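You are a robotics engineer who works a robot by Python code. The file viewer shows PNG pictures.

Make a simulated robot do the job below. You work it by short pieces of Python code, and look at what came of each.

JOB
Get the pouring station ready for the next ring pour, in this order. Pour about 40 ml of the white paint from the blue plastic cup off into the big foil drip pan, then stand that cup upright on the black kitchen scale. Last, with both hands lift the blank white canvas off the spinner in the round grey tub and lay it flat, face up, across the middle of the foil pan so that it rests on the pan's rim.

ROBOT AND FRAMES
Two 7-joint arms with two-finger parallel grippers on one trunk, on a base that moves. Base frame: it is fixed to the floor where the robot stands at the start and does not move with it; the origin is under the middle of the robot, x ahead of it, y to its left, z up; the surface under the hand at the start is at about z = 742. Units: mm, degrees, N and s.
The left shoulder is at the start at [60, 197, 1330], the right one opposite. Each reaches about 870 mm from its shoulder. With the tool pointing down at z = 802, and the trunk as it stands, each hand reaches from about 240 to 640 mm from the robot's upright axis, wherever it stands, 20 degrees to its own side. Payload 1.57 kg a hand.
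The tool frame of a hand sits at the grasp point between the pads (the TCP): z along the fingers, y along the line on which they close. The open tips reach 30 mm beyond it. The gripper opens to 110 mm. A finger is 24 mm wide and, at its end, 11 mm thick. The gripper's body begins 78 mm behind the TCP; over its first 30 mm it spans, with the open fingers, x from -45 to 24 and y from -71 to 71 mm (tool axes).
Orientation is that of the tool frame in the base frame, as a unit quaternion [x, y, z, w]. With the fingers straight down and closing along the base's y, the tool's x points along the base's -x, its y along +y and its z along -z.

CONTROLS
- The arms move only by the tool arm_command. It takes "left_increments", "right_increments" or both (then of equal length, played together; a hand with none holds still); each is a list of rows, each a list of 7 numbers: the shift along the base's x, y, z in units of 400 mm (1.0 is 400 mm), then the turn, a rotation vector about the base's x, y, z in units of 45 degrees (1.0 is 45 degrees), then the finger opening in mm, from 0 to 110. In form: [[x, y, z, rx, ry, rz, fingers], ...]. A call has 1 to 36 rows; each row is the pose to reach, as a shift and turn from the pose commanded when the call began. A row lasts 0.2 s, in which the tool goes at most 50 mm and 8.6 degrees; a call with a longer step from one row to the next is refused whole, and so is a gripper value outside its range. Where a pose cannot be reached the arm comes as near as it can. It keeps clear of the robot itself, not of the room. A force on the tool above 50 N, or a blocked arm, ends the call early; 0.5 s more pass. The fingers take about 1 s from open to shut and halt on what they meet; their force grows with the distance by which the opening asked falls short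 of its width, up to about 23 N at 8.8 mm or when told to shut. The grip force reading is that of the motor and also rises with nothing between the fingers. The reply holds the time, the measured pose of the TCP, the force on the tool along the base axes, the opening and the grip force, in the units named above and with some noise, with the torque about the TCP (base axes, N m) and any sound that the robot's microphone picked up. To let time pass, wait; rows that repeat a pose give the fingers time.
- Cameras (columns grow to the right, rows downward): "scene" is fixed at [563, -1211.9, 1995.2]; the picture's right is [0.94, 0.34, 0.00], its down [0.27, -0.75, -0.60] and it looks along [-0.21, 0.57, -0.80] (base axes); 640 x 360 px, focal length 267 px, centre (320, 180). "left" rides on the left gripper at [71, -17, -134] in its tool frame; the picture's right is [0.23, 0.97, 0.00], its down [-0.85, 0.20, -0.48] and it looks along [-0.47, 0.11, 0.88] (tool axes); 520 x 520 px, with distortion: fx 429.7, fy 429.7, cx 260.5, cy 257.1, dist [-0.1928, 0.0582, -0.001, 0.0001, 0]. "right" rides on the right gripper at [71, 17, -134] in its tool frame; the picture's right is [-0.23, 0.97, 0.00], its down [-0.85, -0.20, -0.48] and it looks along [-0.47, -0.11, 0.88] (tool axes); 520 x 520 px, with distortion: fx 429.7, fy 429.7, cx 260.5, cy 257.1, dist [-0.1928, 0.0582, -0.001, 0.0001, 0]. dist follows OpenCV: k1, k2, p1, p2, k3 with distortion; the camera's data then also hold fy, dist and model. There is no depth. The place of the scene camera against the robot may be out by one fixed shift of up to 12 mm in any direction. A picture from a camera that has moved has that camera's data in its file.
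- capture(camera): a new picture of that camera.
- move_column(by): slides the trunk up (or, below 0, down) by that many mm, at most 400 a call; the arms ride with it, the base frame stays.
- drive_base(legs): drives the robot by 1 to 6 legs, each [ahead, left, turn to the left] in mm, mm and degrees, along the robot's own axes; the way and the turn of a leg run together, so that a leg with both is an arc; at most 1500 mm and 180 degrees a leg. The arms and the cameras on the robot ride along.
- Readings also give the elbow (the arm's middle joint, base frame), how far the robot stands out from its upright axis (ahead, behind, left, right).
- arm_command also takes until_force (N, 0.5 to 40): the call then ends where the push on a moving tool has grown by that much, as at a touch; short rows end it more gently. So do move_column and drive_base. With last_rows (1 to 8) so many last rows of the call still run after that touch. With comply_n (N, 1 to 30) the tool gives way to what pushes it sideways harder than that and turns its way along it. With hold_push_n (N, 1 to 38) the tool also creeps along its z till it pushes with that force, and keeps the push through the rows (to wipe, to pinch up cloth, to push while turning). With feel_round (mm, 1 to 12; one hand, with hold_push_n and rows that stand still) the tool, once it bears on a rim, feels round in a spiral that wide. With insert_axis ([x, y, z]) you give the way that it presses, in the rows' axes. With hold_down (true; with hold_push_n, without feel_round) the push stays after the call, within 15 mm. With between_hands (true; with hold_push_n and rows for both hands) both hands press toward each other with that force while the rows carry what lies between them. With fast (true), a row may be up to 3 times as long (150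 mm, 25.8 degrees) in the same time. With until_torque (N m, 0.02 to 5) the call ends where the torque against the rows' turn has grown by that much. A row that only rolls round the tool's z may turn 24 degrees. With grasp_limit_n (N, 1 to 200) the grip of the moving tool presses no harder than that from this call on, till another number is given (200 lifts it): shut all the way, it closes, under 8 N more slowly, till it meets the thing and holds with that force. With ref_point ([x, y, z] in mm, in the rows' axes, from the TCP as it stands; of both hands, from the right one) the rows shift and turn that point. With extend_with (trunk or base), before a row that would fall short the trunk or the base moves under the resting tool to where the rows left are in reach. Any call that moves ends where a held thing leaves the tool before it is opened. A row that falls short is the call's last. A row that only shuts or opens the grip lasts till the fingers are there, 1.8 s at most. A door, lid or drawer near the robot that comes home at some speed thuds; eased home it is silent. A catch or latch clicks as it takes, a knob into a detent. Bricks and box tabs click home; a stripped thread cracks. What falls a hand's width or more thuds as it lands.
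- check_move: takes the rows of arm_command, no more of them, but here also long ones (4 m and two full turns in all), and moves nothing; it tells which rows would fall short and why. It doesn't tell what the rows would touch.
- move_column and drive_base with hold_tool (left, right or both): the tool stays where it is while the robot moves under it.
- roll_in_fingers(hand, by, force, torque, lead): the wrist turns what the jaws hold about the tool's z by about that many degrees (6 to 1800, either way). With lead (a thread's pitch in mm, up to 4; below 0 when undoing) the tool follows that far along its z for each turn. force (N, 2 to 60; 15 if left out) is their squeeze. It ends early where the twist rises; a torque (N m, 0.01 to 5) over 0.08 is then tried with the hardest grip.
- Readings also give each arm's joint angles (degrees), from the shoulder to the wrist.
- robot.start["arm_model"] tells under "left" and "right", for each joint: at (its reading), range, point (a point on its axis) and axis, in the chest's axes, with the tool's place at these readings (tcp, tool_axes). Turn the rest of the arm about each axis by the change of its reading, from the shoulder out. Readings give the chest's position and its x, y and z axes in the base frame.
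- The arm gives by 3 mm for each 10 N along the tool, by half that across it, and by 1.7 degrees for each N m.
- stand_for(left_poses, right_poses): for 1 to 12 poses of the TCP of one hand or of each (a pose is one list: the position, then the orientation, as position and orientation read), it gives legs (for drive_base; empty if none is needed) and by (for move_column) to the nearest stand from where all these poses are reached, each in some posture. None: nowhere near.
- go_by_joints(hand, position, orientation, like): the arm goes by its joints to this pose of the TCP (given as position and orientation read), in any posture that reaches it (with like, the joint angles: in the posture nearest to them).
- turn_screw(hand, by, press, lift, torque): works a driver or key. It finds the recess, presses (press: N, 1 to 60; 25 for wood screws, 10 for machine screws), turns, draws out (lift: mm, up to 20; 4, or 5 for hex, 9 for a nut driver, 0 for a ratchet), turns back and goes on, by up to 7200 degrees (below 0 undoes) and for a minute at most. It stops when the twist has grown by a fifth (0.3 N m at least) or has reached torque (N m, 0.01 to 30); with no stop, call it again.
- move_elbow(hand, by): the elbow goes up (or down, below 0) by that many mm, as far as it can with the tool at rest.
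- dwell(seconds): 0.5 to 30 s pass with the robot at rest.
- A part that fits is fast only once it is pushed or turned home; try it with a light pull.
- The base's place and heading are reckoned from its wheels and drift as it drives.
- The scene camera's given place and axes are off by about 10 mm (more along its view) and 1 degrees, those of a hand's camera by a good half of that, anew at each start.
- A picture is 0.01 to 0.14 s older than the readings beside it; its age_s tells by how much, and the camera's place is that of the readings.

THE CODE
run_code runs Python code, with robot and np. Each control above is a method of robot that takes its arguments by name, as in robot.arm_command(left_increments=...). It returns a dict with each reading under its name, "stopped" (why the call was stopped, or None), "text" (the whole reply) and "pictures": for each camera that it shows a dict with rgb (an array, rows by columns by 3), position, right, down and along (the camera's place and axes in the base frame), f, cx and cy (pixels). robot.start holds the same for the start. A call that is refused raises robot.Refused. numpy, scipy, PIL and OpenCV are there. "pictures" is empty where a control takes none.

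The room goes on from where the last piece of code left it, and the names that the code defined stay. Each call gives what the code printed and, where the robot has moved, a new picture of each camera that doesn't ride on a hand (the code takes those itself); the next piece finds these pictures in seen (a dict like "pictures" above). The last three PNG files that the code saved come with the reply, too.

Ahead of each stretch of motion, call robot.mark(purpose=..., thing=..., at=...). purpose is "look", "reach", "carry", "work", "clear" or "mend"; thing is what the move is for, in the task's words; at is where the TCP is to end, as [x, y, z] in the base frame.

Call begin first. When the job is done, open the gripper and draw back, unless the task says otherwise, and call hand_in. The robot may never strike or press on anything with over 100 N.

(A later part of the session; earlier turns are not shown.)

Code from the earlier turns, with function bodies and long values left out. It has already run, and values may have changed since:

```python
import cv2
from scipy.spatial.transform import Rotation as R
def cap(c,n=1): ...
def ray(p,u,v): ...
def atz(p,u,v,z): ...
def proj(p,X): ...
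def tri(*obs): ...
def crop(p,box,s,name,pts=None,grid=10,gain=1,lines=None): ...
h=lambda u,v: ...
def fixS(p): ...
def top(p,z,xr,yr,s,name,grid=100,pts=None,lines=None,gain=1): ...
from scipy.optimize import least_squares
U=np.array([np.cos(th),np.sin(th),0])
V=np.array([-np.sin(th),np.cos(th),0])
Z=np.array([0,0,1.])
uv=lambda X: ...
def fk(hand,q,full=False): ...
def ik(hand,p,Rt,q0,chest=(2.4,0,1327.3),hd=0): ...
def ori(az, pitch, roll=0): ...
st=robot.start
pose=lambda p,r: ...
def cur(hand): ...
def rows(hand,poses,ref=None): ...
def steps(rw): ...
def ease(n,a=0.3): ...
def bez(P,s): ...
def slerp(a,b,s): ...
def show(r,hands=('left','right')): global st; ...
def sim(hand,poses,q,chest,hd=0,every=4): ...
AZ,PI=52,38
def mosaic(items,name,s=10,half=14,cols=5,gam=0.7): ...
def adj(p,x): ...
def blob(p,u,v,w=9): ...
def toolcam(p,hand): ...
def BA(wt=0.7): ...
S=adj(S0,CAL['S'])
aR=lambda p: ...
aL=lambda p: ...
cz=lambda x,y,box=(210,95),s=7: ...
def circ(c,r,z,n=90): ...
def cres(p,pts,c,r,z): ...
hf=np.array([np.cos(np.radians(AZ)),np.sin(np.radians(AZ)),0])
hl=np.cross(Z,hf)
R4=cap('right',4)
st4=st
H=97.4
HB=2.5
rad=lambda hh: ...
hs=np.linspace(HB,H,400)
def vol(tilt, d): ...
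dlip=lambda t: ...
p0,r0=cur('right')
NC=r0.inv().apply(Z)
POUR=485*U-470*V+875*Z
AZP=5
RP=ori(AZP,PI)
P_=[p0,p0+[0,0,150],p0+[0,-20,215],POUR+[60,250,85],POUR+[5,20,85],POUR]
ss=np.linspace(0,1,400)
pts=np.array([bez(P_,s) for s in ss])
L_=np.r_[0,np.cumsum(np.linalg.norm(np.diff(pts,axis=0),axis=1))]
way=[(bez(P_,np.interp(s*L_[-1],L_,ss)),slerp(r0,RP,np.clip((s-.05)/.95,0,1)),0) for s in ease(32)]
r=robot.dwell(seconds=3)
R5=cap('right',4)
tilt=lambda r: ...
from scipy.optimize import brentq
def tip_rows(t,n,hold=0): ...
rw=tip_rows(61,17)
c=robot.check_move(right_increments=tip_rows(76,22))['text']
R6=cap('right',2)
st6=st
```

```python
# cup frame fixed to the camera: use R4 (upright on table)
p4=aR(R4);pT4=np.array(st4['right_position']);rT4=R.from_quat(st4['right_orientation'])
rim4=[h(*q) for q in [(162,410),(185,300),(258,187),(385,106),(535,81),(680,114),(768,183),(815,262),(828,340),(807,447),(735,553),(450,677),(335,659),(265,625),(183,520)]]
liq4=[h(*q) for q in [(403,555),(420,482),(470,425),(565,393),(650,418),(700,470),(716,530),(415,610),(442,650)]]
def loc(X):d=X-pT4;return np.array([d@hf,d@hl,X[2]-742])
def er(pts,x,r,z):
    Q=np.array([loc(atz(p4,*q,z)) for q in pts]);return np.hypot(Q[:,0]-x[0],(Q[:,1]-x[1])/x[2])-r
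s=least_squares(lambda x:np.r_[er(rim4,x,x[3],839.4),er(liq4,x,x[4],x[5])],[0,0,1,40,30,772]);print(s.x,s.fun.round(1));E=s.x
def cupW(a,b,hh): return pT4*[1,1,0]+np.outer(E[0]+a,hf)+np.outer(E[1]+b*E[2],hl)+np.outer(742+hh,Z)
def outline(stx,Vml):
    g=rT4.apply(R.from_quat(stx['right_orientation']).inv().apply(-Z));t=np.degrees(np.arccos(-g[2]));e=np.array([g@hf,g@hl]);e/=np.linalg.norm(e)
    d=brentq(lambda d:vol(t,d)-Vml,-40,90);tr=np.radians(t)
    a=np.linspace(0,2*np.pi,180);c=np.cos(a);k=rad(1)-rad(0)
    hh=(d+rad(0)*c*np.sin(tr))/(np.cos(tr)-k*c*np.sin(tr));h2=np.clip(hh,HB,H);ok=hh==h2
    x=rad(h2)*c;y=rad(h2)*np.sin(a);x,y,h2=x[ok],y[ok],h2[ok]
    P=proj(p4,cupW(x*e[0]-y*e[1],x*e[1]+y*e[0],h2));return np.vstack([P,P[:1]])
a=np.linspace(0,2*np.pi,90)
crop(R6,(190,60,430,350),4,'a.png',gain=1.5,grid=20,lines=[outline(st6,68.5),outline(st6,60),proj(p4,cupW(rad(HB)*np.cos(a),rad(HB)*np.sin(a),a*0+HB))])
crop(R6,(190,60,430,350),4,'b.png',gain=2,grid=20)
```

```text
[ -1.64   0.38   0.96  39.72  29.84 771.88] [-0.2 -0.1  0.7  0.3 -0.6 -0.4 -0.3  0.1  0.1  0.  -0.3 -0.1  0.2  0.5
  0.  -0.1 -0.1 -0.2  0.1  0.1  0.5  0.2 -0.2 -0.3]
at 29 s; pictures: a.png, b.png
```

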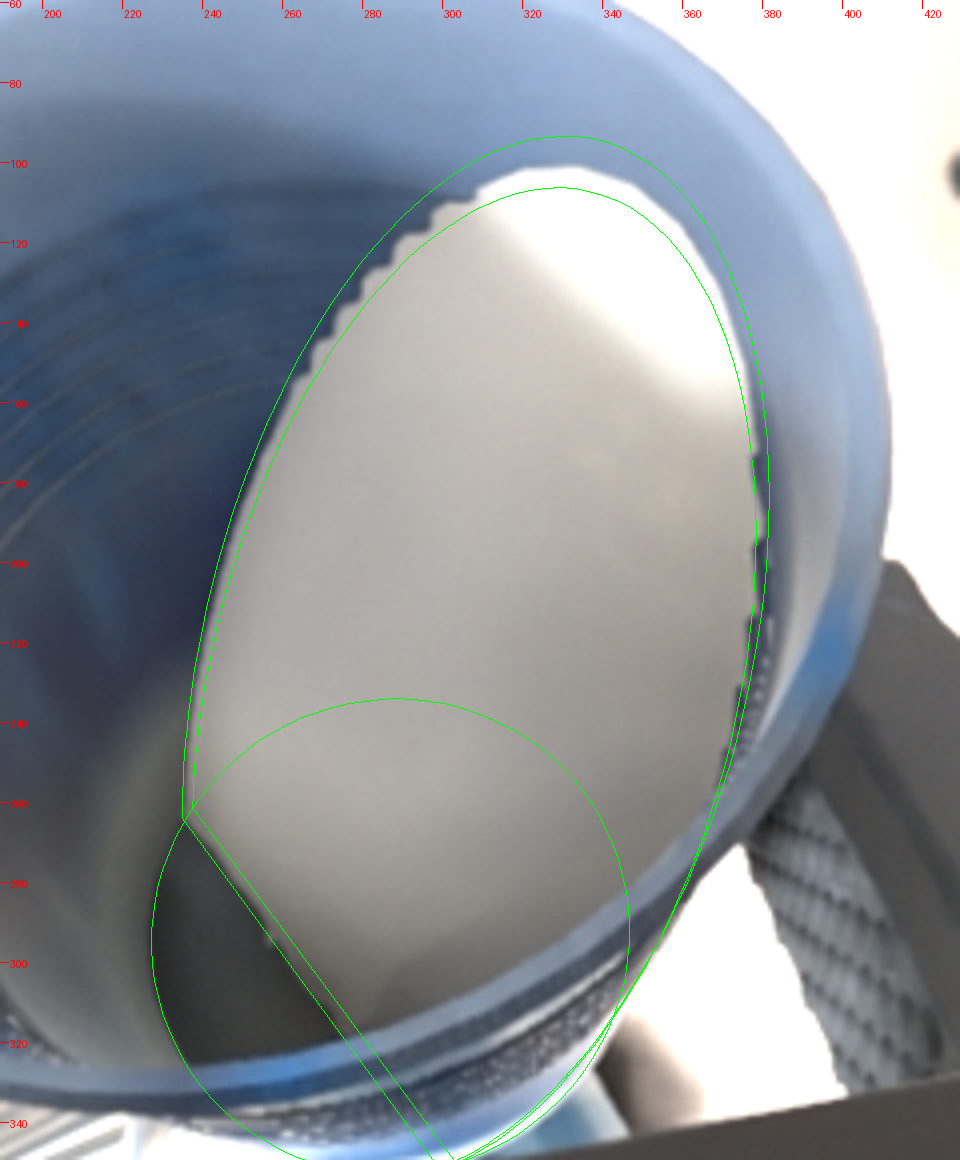

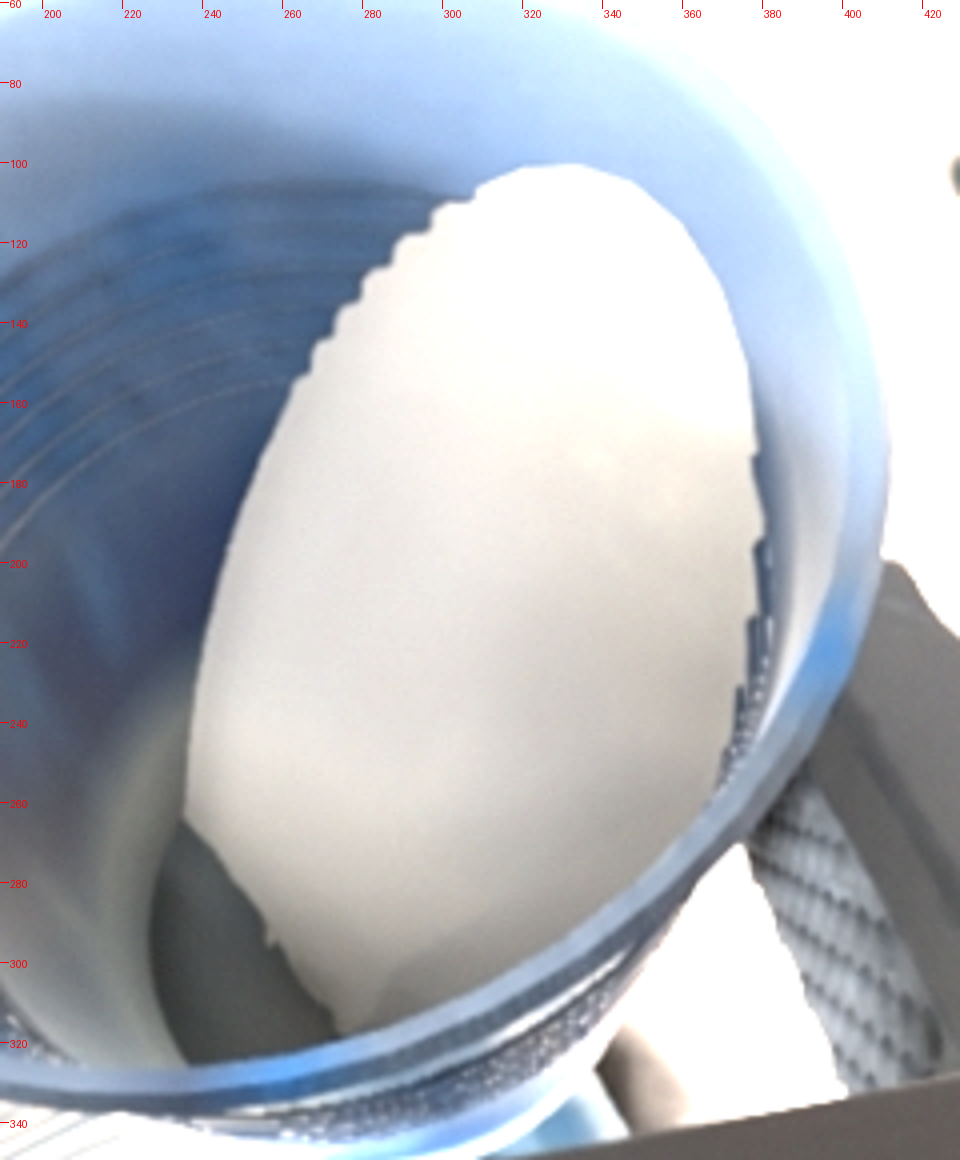

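```python
show(robot.arm_command(right_increments=tip_rows(71,12,8)),['right']);print(tilt(cur('right')[1]))
R7=cap('right',1);st7=st
crop(R7,(190,20,520,350),3,'a.png',gain=1.3,grid=20,lines=[outline(st,45),outline(st,35),outline(st,25)])
crop(R7,(0,0,520,520),2,'b.png',grid=20)
```

```text
stopped None t 32.9 base [-2.3, 1.1, 0.2] chest [0.8, -2.1, 1197.3]
right [[368.8, -566.6, 875.2], [0.636, -0.636, 0.282, -0.335], [0.9, 1.0, -0.2], [0.0, 0.02, 0.02], 65.8, 6.5, [60.1, 62.6, -15.2, 104.5, 98.6, 62.2, 114.5]]
left_mean force [0.11, 0.12, 0.0]
right_mean force [-0.03, -0.07, -0.83]
right joints allow a turn about the tool's z of [50.0, -320.0]
71.00405640537335
at 33 s; pictures: scene, a.png, b.png
```

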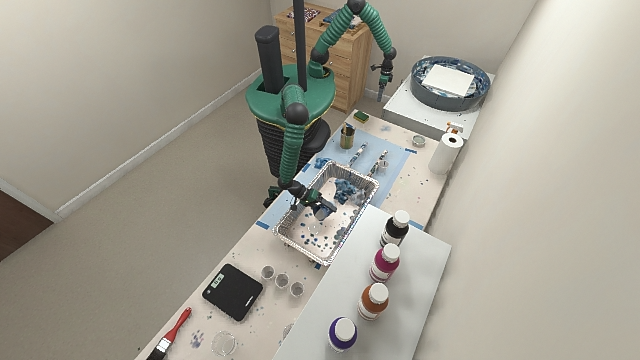

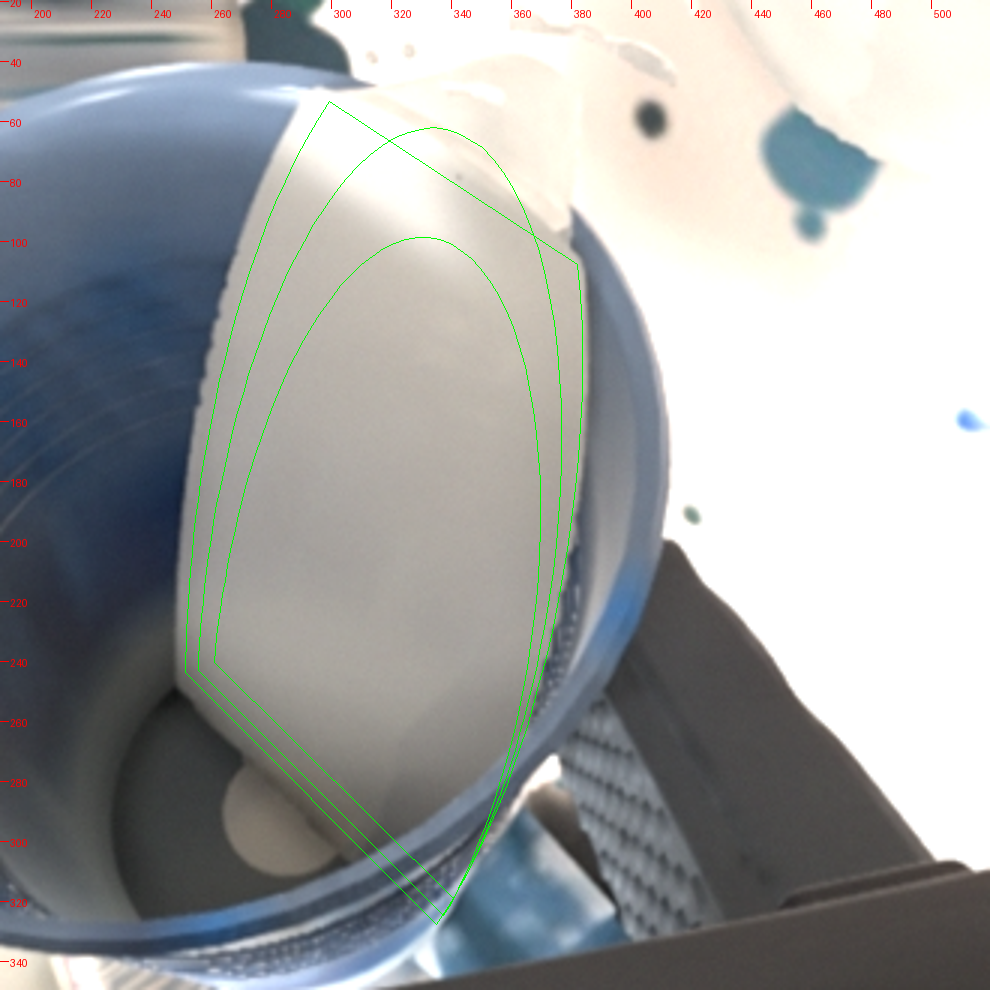

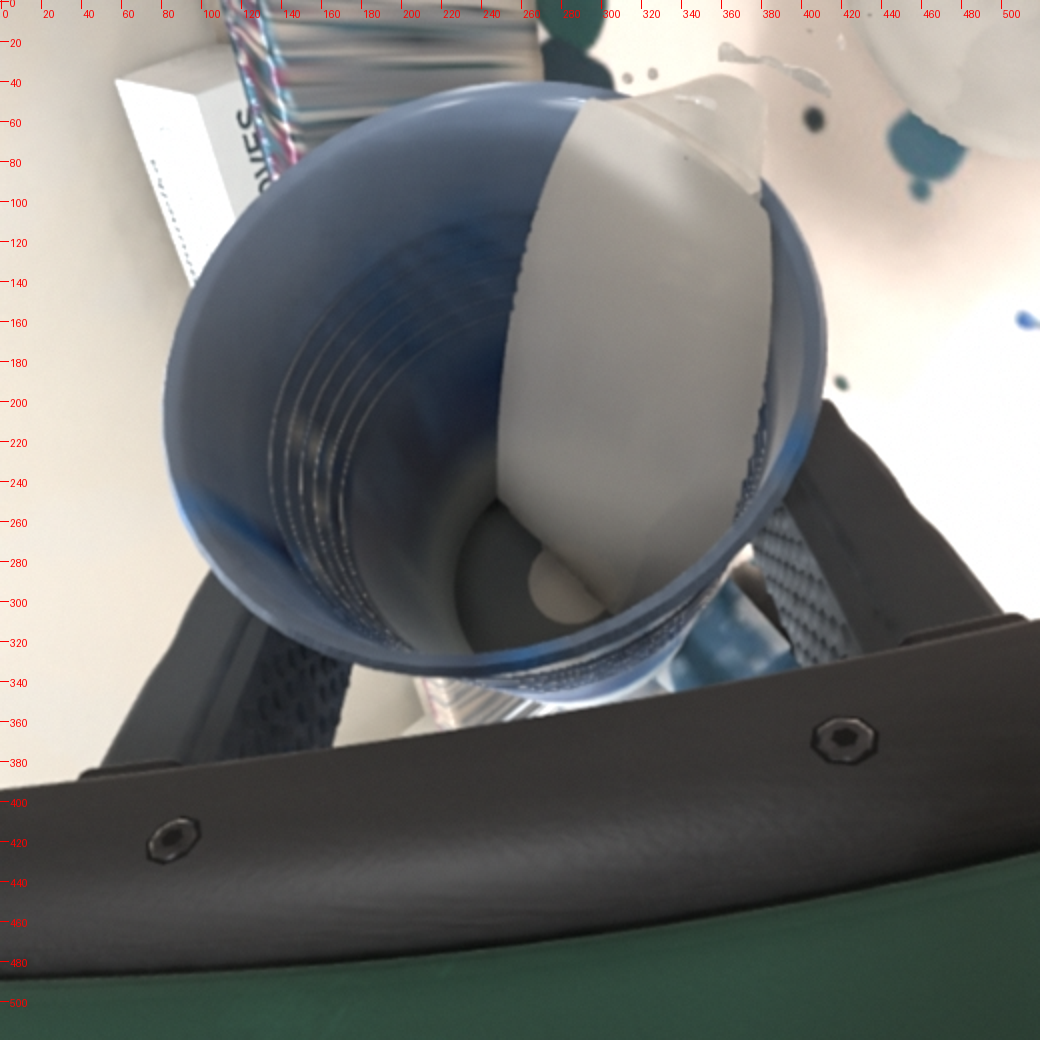

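```python
def edges(p):
    a=cv2.GaussianBlur(p['rgb'][:,:,0].astype(float),(0,0),1);out=[]
    for v in range(165,226,10):
        g=np.diff(a[v,225:310]);k=np.argmax(g);w=g[max(k-2,0):k+3].clip(0);out.append((225.5+(w*np.arange(max(k-2,0),max(k-2,0)+len(w))).sum()/w.sum(),v))
    for v in range(130,171,10):
        g=-np.diff(a[v,345:393]);k=np.argmax(g);w=g[max(k-2,0):k+3].clip(0);out.append((345.5+(w*np.arange(max(k-2,0),max(k-2,0)+len(w))).sum()/w.sum(),v))
    return np.array(out)
def estV(p,stx):
    e=edges(p);Vs=np.arange(14,75,6.);T=[]
    for Vm in Vs:
        P=outline(stx,Vm);row=[]
        for i,(u,v) in enumerate(e):
            k=np.where((P[:-1,1]-v)*(P[1:,1]-v)<0)[0]
            xs=P[k,0]+(v-P[k,1])/(P[k+1,1]-P[k,1])*(P[k+1,0]-P[k,0])
            row.append((-xs.min() if i<7 else xs.max()) if len(k) else (-330 if i<7 else 330))
        T.append(row)
    T=np.array(T);o=[np.interp(-u if i<7 else u,T[:,i],Vs) for i,(u,v) in enumerate(e)]
    return round(float(np.median(o[:7])),1),round(float(np.median(o[7:])),1)
show(robot.arm_command(right_increments=tip_rows(73.5,5,8)),['right']);print(tilt(cur('right')[1]))
R8=cap('right',1);st8=st
print(estV(R6,st6),estV(R7,st7),estV(R8,st8))
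crop(R8,(190,0,520,350),3,'a.png',gain=1.1,grid=20,lines=[outline(st,35),outline(st,25)])
```

```text
stopped None t 38.0 base [-2.3, 1.1, 0.2] chest [0.7, -2.1, 1197.3]
right [[369.2, -566.1, 874.8], [-0.615, 0.656, -0.27, 0.344], [-0.8, 1.3, -0.8], [-0.02, 0.0, -0.02], 65.7, 6.3, [60.2, 62.5, -15.0, 104.6, 98.6, 61.8, 118.1]]
left_mean force [-0.16, 0.06, 0.19]
right_mean force [0.22, -0.05, -0.65]
right joints allow a turn about the tool's z of [50.0, -320.0]
73.43944733707423
(65.1, 62.8) (53.3, 48.1) (42.7, 36.2)
at 38 s; pictures: scene, a.png
```

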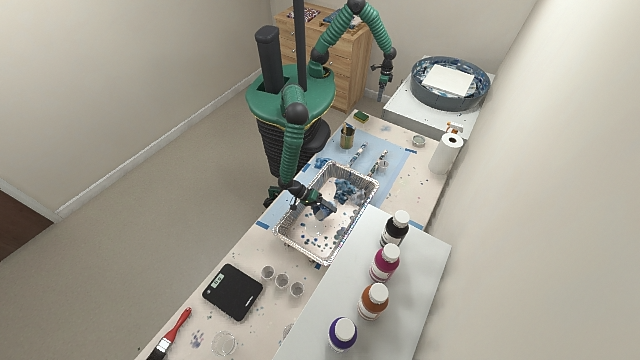

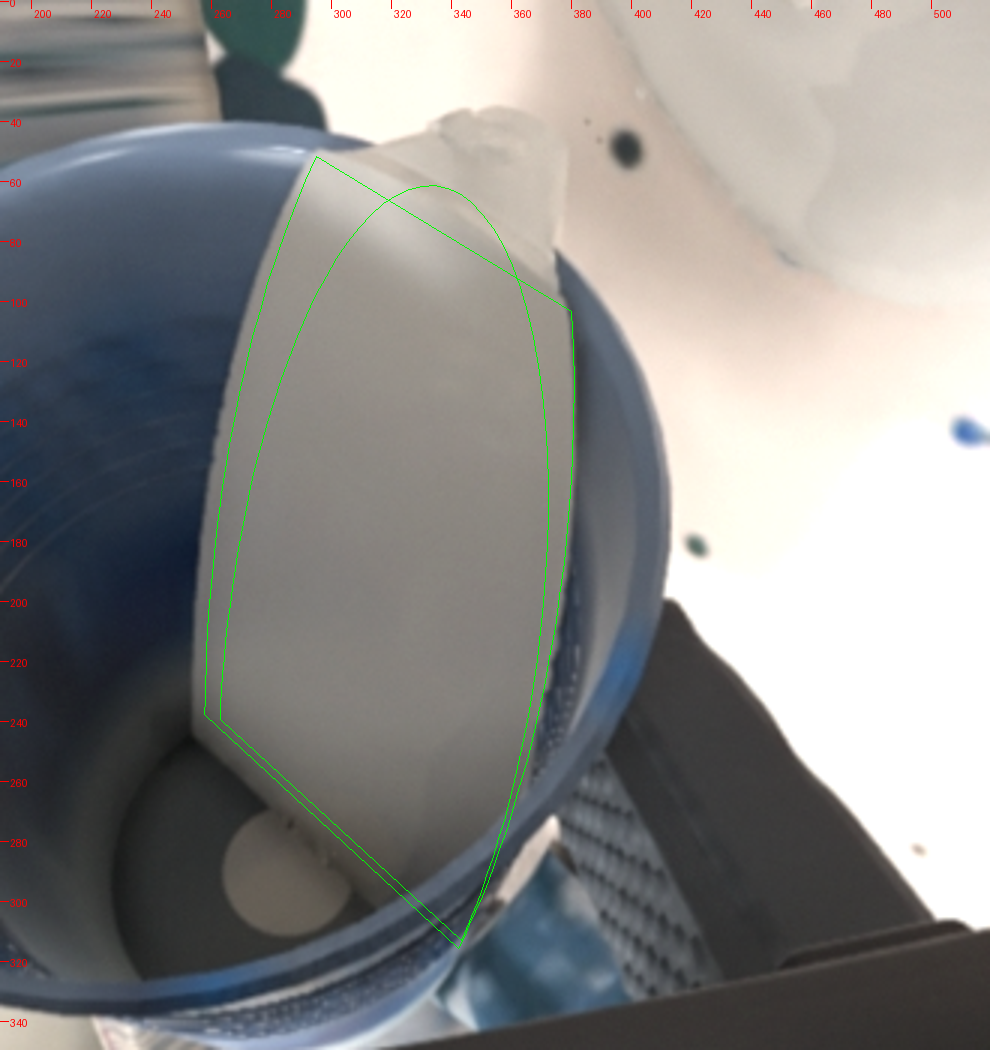

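```python
st=robot.arm_command(right_increments=tip_rows(76,5,4));log=[]
for i in range(16):
    p=cap('right');e=estV(p,st);Vn=.7*e[0]+.3*e[1];log.append((p,st));print(st['time_s'],e,round(Vn,1))
    if Vn<26.0 or st['stopped']:break
    st=robot.dwell(seconds=1.0 if Vn>28 else .5)
p0,r0=cur('right')
w=[(p0,slerp(r0,RP,s),0) for s in ease(17,.2)]
rw=rows('right',w);print(steps(rw))
show(robot.arm_command(right_increments=rw),['right']);print(tilt(cur('right')[1]))
R9=cap('right',2);st9=st
a=np.linspace(0,2*np.pi,90);lev=lambda hh:proj(p4,cupW(rad(hh)*np.cos(a),rad(hh)*np.sin(a),a*0+hh))
h40=brentq(lambda x:vol(0,29.9)-vol(0,x)-40,3,30);print(h40)
crop(log[-1][0],(190,0,520,350),3,'a.png',gain=1.1,grid=20,lines=[outline(log[-1][1],25)])
crop(R9,(180,170,390,350),5,'b.png',grid=20,lines=[lev(29.9),lev(h40)])
crop(R9,(0,0,520,520),2,'c.png',grid=20)
```

```text
42.3 (33.4, 74.0) 45.6
43.5 (30.8, 74.0) 43.8
44.5 (29.6, 74.0) 42.9
45.7 (29.1, 74.0) 42.6
46.8 (28.8, 74.0) 42.4
47.9 (28.1, 74.0) 41.9
49.0 (27.9, 74.0) 41.7
50.1 (27.7, 74.0) 41.6
51.2 (27.6, 74.0) 41.5
52.3 (27.4, 74.0) 41.4
53.4 (26.9, 74.0) 41.0
54.5 (26.8, 74.0) 41.0
55.6 (26.7, 74.0) 40.9
56.8 (26.7, 74.0) 40.9
57.9 (26.6, 74.0) 40.8
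59.0 (26.5, 74.0) 40.8
(np.float64(0.0), np.float64(7.572724752682855))
stopped None t 63.8 base [-2.3, 1.1, 0.2] chest [0.8, -2.0, 1197.2]
right [[369.8, -565.7, 877.0], [0.899, 0.038, 0.437, -0.022], [0.3, -0.1, -0.4], [0.04, 0.02, 0.0], 65.5, 6.1, [55.0, 63.9, -21.2, 104.4, 101.7, 66.7, 21.0]]
right joints allow a turn about the tool's z of [150.0, -230.0]
0.4643483107988443
14.627945405185999
at 64 s; pictures: scene, a.png, b.png, c.png
```

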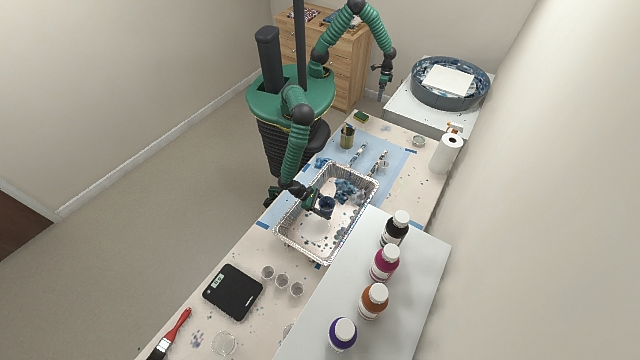

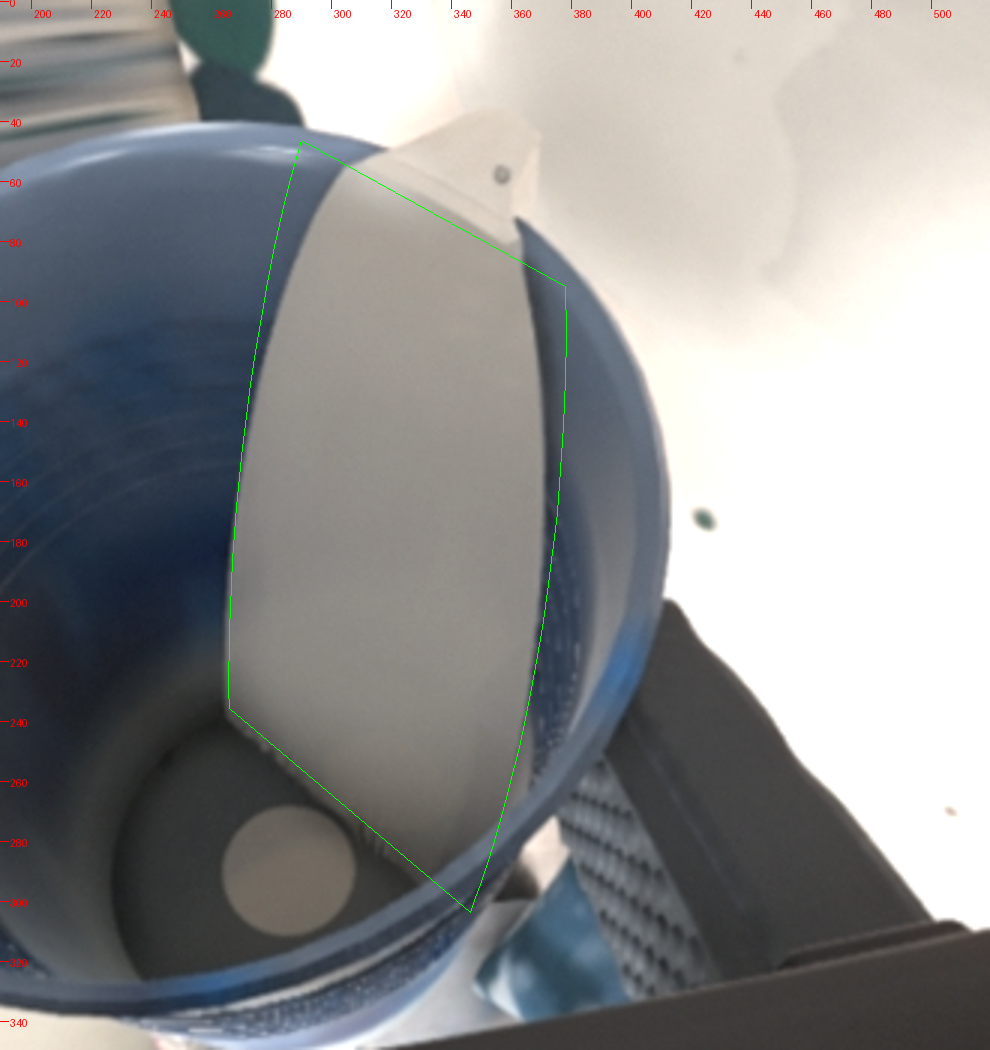

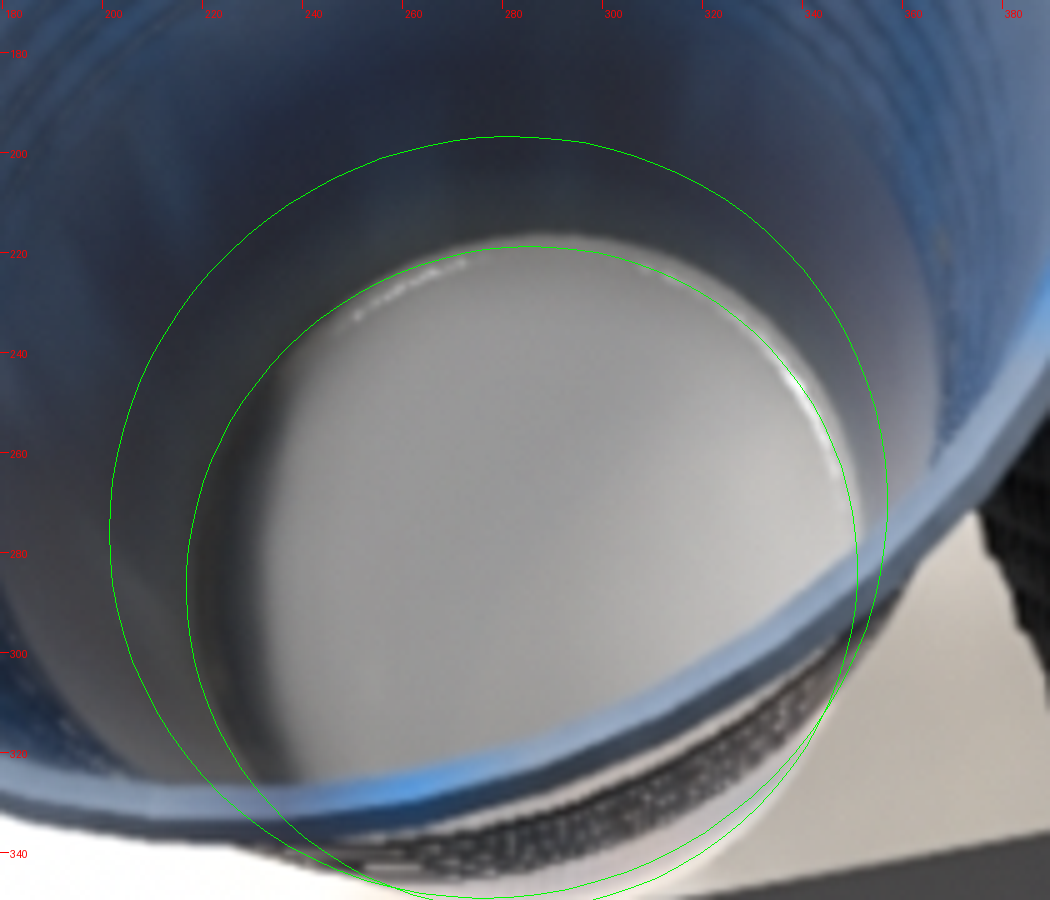

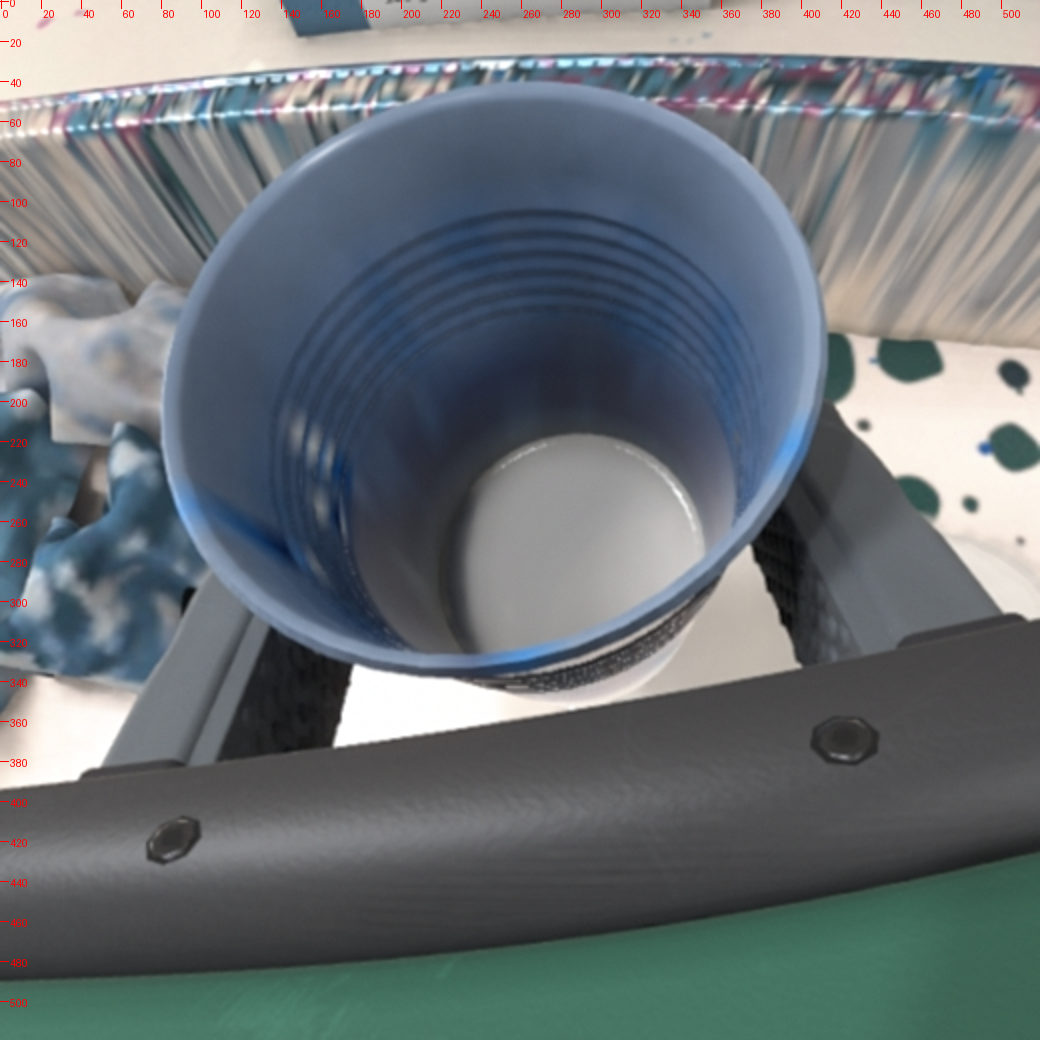

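```python
R10=cap('right',4)
def level(p):
    g=cv2.GaussianBlur(p['rgb'][:,:,0].astype(np.float32),(0,0),.8);out=[]
    hh=np.arange(4,42,.1)
    for an in np.radians(np.arange(-60,76,15)):
        P=proj(p4,cupW(rad(hh)*np.cos(an),rad(hh)*np.sin(an),hh)).astype(np.float32)
        y=cv2.remap(g,P[:,:1],P[:,1:],cv2.INTER_CUBIC)[:,0];d=-np.convolve(np.diff(y),np.ones(9),'same');out.append(hh[np.argmax(d)])
    return np.array(out)
for p in [R4,R5,R9,R10]:
    l=level(p);print(l,vol(0,np.median(l)))
crop(R10,(180,170,390,350),5,'b.png',grid=20,gain=1.6,lines=[lev(29.9),lev(h40)])
crop(R5,(180,170,390,350),5,'a.png',grid=20,gain=1.3,lines=[lev(29.9),lev(h40)])
S1=cap('scene',4);crop(S1,(190,150,390,330),6,'c.png')
for z in [758,765]:
    C=np.array([atz(S,*q,z) for q in [(226.5,261),(264.5,286),(238.5,323),(199.5,294.5)]]);print(C.mean(0),uv(C.mean(0)),[uv(c) for c in C])
print([uv(atz(S,*q,795)) for q in [(267.5,271.5),(281.5,280),(296.5,288.7),(224,343)]],uv(atz(S,217,280.5,760)),uv(atz(S,208,291,760)))
print([uv(atz(S,*q,742)) for q in [(354.5,108.5),(190,295),(134,359),(256,220.5)]])
```

```text
[30.1 30.2 29.9 29.5 29.8 29.9 30.  29.8 29.9 30.1] 67.82127928219421
[29.3 29.6 29.9 29.5 29.8 29.9 29.9 29.7 21.4 18.3] 67.16403178630173
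[18.1 17.5 16.9 16.4 15.3 14.7 13.6  5.8  4.9  4.6] 28.846286874088662
[18.1 17.5 16.9 16.4 15.3 14.7 13.6  5.8  4.9  4.6] 28.846286874088662
[   96.79 -1027.66   758.  ] [ 318.64 -981.79  758.  ] [array([ 205.24, -900.17,  758.  ]), array([ 426.86, -893.  ,  758.  ]), array([  430.47, -1063.05,   758.  ]), array([  211.99, -1070.95,   758.  ])]
[   99.47 -1028.66   765.  ] [ 321.47 -982.19  765.  ] [array([ 208.72, -901.03,  765.  ]), array([ 429.06, -893.9 ,  765.  ]), array([  432.65, -1062.98,   765.  ]), array([  215.43, -1070.83,   765.  ])]
[array([ 410.18, -842.6 ,  795.  ]), array([ 484.7 , -838.86,  795.  ]), array([ 560.56, -833.65,  795.  ]), array([  442.27, -1142.84,   795.  ])] [ 233.66 -987.94  760.  ] [  233.19 -1041.05   760.  ]
[array([176.87, 432.17, 742.  ]), array([  170.6 , -1094.89,   742.  ]), array([  170.93, -1370.59,   742.  ]), array([ 173.66, -658.33,  742.  ])]
at 64 s; pictures: b.png, a.png, c.png
```

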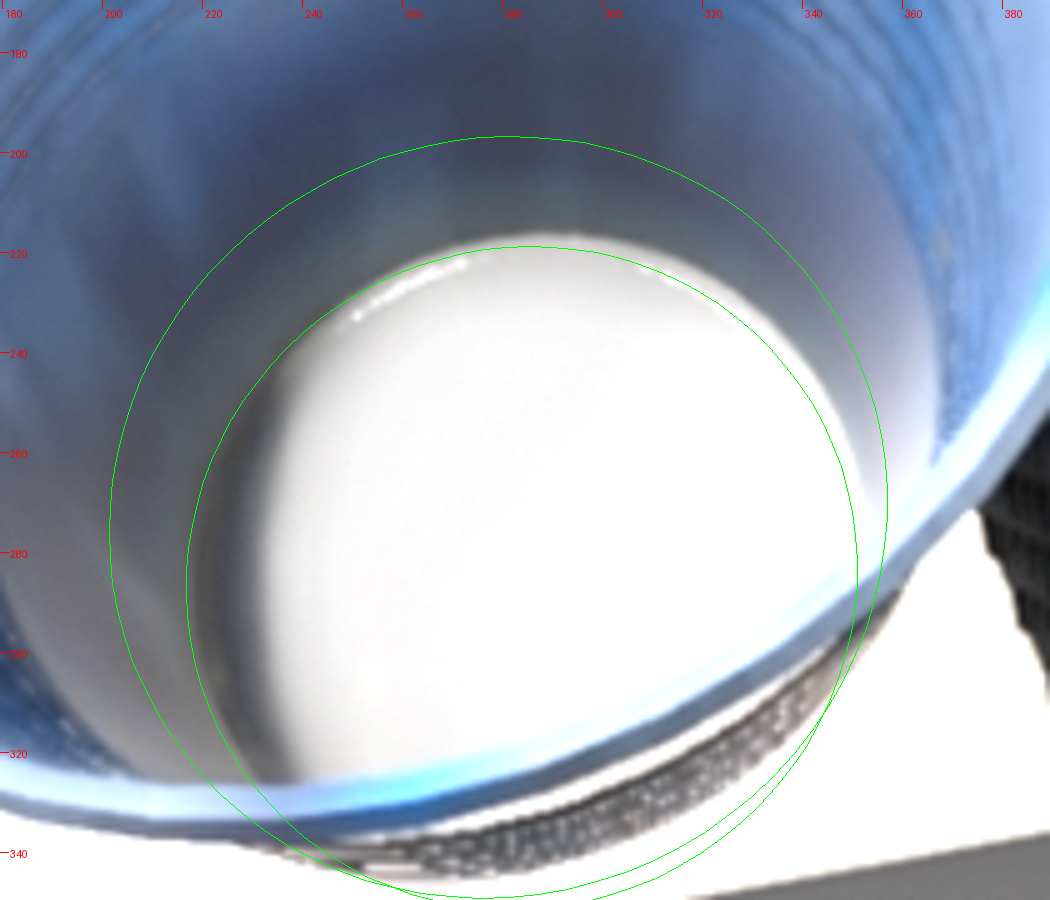

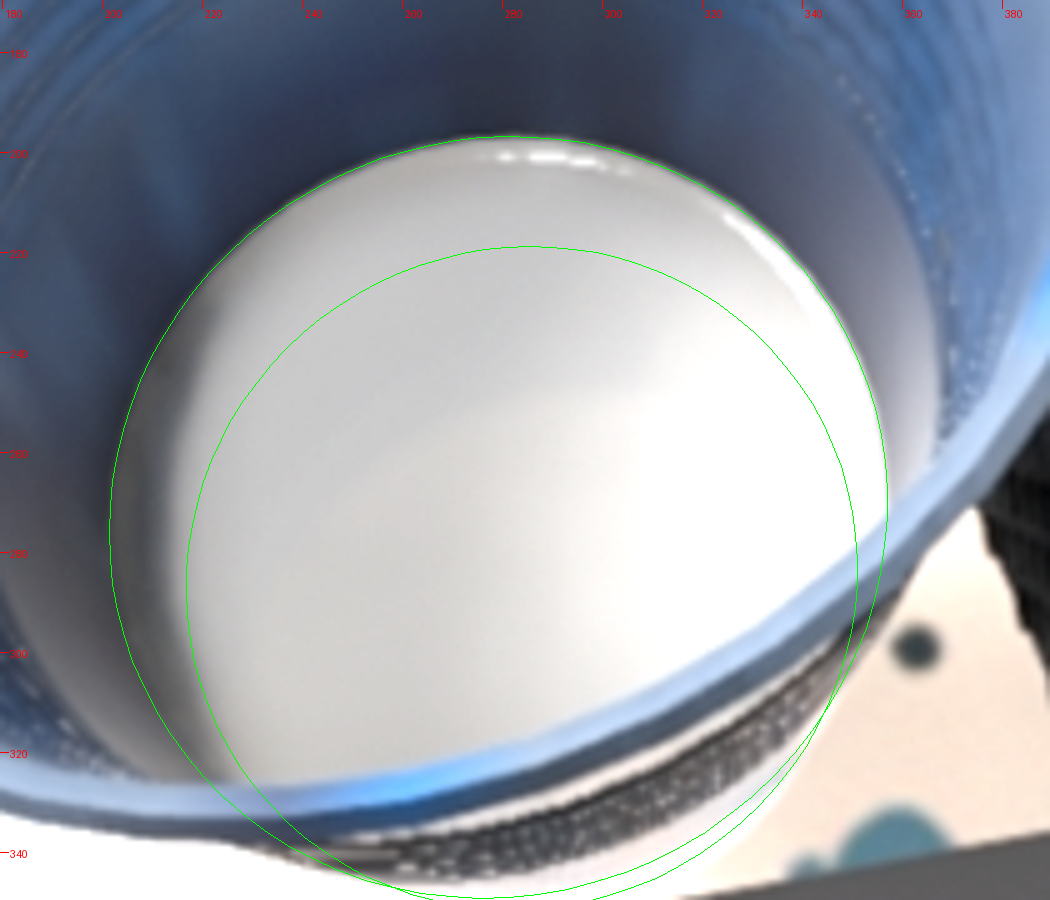

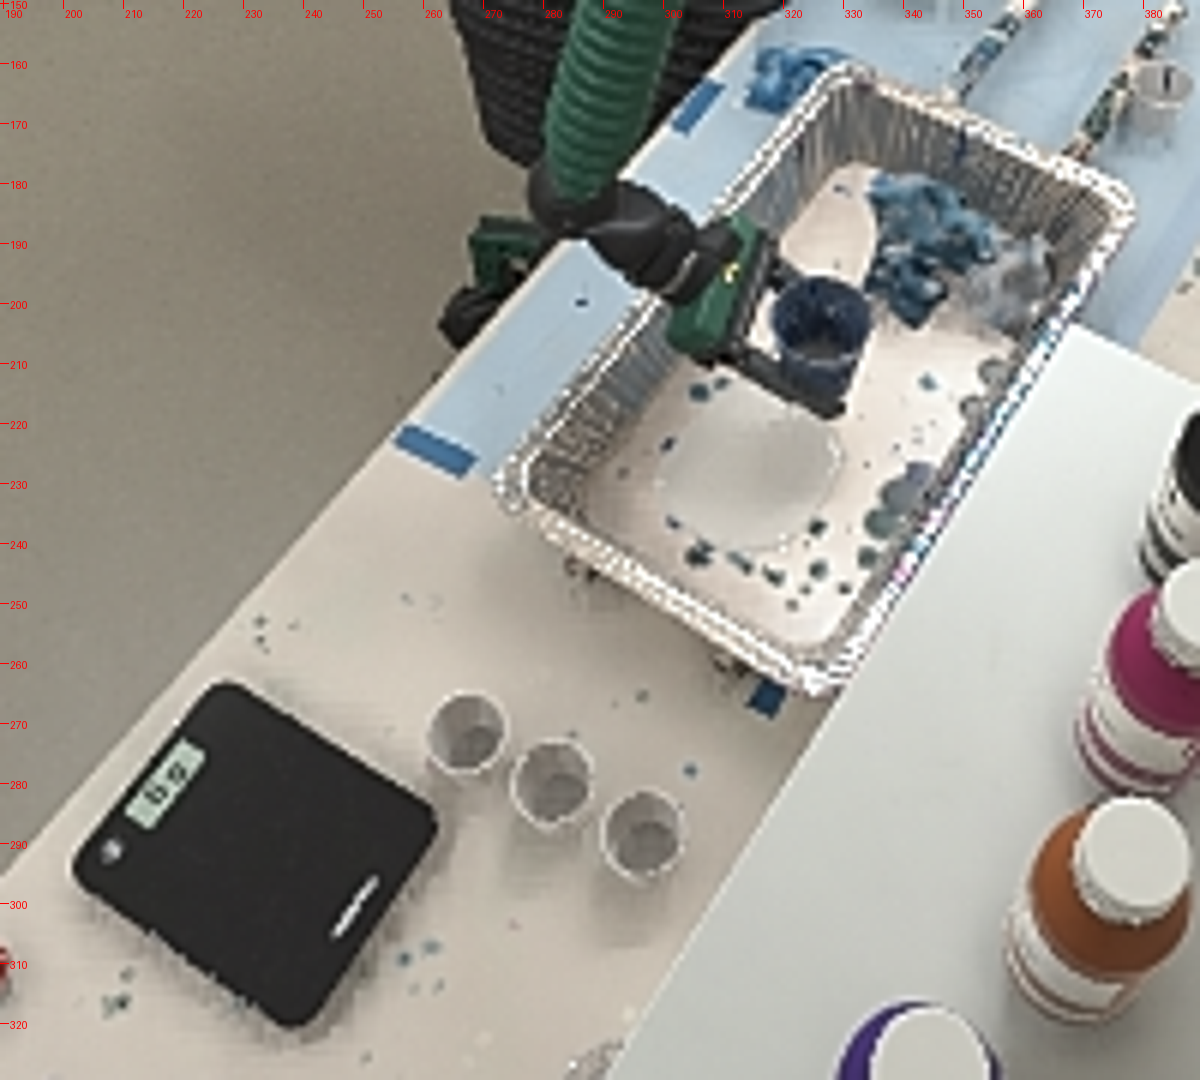

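```python
def leg(to,hd,frm=None):
    x,y,h0=frm or st['robot x, y, heading'];dh=np.radians(hd-h0);a=np.radians(h0)+dh/2
    d=(np.array(to[:2])-[x,y])/np.sinc(dh/2/np.pi)
    return [float(d[0]*np.cos(a)+d[1]*np.sin(a)),float(-d[0]*np.sin(a)+d[1]*np.cos(a)),float(hd-h0)]
SC=330*U-982*V+803*Z
robot.mark(purpose='carry',thing='blue plastic cup onto the black kitchen scale',at=[float(x) for x in SC])
p0,r0=cur('right')
show(robot.arm_command(right_increments=rows('right',[(p0+55*Z*s,r0,0) for s in ease(6)])),['right'])
lg=leg(-40*U-414*V,-12.6);print(lg)
r=robot.drive_base(legs=[lg]);show(r);print(uv(cur('right')[0]))
R11=cap('right',3);L11=cap('left',3);st11=st
l=level(R11);print(l,vol(0,np.median(l[:7])))
crop(R11,(0,0,520,520),2,'a.png',grid=20);crop(L11,(0,0,520,520),2,'b.png',grid=20)
```

```text
stopped None t 65.4 base [-2.3, 1.1, 0.2] chest [0.8, -1.9, 1197.2]
right [[369.8, -564.6, 931.9], [0.898, 0.04, 0.437, -0.019], [-0.5, -0.2, -0.7], [-0.03, 0.02, -0.04], 65.5, 6.7, [53.6, 54.9, -23.1, 109.3, 97.6, 66.4, 24.9]]
right joints allow a turn about the tool's z of [140.0, -200.0]
[-83.6673878190349, -408.6556069413977, -12.799999999999999]
stopped None t 67.8 base [-125.0, -397.6, -12.8] chest [-125.6, -409.2, 1199.3]
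left [[367.2, -212.7, 986.6], [0.111, 0.994, 0.003, -0.001], [-0.5, 1.0, 0.8], [0.0, 0.01, 0.0], 109.9, 0.2, [22.3, 28.4, 8.6, 115.5, -6.6, 36.6, -9.5]]
right [[110.7, -1033.4, 931.4], [0.897, -0.059, 0.438, 0.028], [-0.6, -0.7, -0.5], [0.03, -0.02, 0.03], 65.5, 6.6, [53.4, 54.2, -23.1, 110.2, 97.8, 66.3, 24.3]]
[ 333.46 -984.36  931.4 ]
[16.4 15.2 16.9 15.8 15.9 15.  14.4 13.9 13.4 24.6] 30.592357626887047
at 68 s; pictures: scene, a.png, b.png
```

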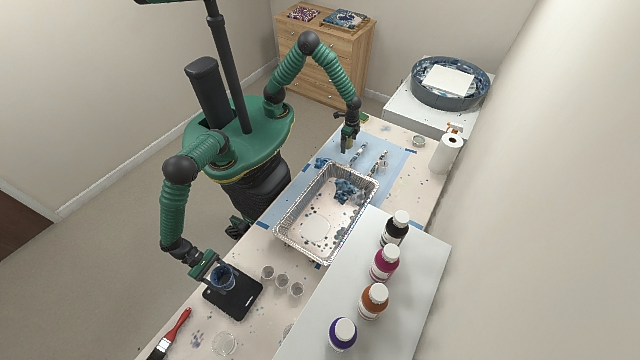

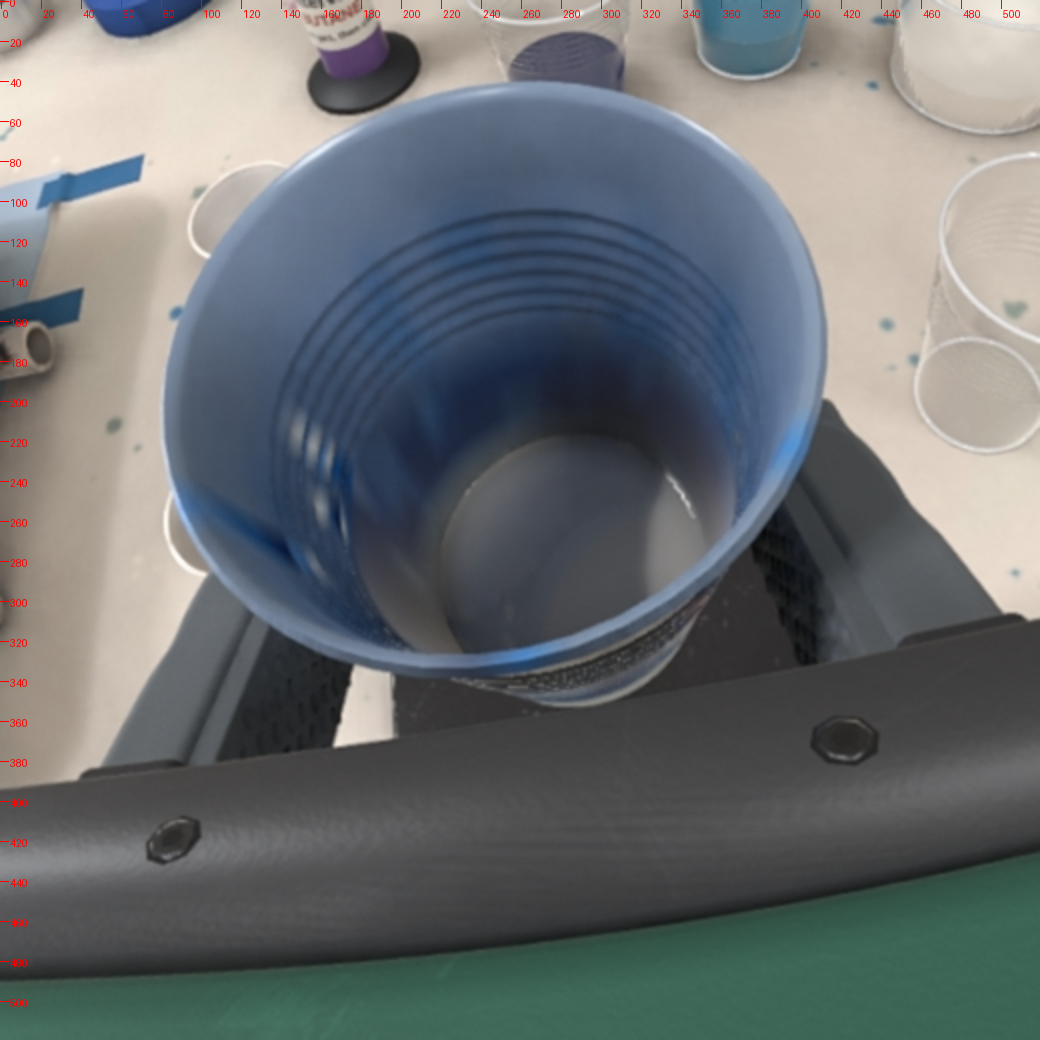

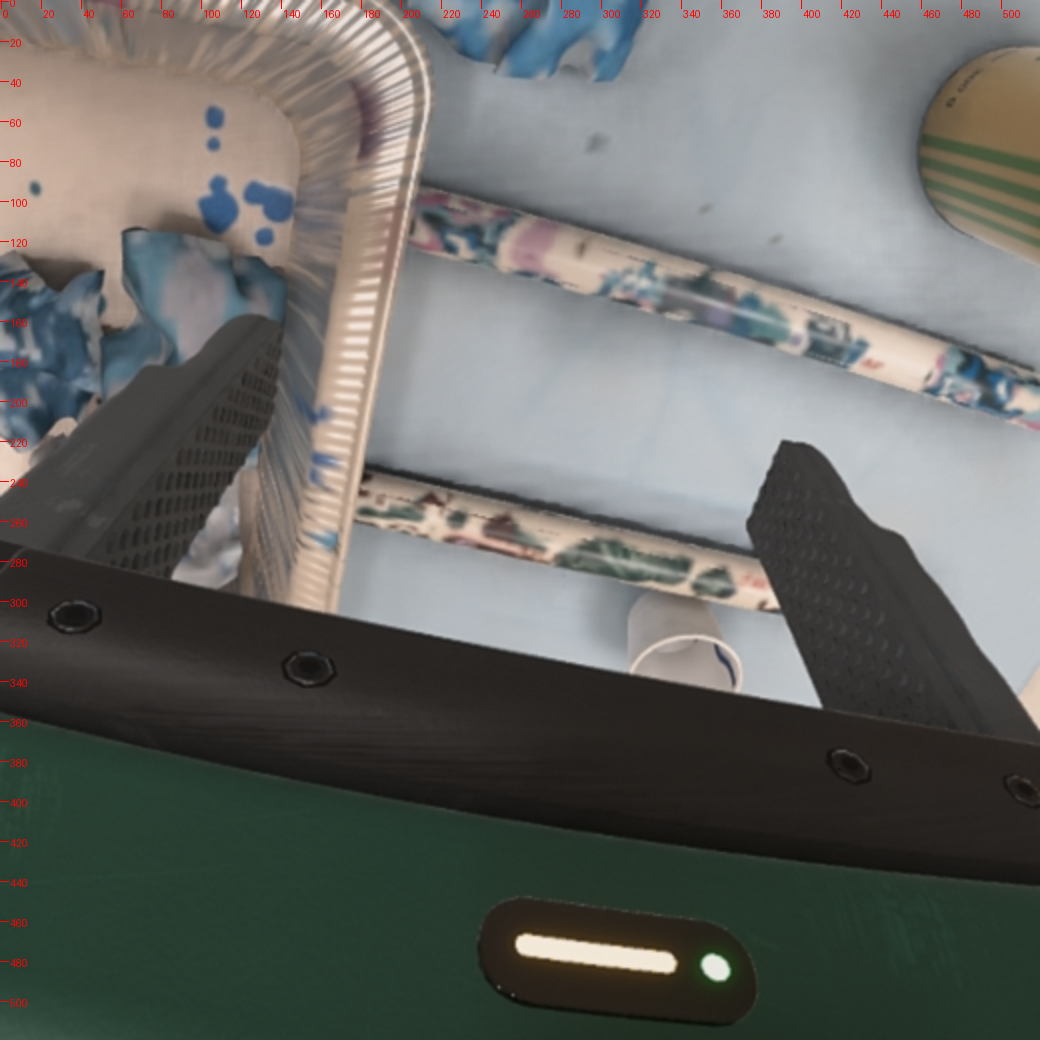

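```python
p0,r0=cur('right');tg=np.r_[SC[:2],826]
st=robot.arm_command(right_increments=rows('right',[(p0+(tg-p0)*s,r0,0) for s in ease(9)]));show(st,['right'])
p0,r0=cur('right')
r=robot.arm_command(right_increments=rows('right',[(p0-Z*2.5*i,r0,0) for i in range(1,17)]),until_force=2);show(r,['right'])
R12=cap('right',2);crop(R12,(0,0,520,520),2,'a.png',grid=20)
crop(cap('scene',3),(170,230,290,335),9,'b.png')
```

```text
stopped None t 69.9 base [-125.1, -398.0, -12.8] chest [-121.6, -401.9, 1198.0]
right [[108.4, -1027.8, 826.1], [0.897, -0.059, 0.437, 0.03], [-0.4, 0.4, -1.1], [0.0, 0.01, -0.02], 65.5, 7.0, [57.9, 71.8, -17.9, 99.7, 104.2, 65.5, 16.1]]
right joints allow a turn about the tool's z of [150.0, -220.0]
stopped stopped in row 12 (right hand): the force on the tool changed by as much as was asked; the commanded pose now lies on the row's line, as far along as the tool got t 72.9 base [-125.1, -398.0, -12.8] chest [-121.6, -401.8, 1198.3]
right [[110.9, -1028.4, 802.3], [0.897, -0.06, 0.437, 0.03], [-0.3, 0.0, -0.6], [-0.03, -0.01, 0.0], 65.5, 6.9, [57.9, 76.3, -17.7, 96.0, 105.9, 65.6, 15.5]]
right joints allow a turn about the tool's z of [160.0, -220.0]
stopped in row 12 (right hand) the force on the tool changed by as much as was asked; the commanded pose now lies on the row's line, as far along as the tool got
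at 73 s; pictures: scene, a.png, b.png
```

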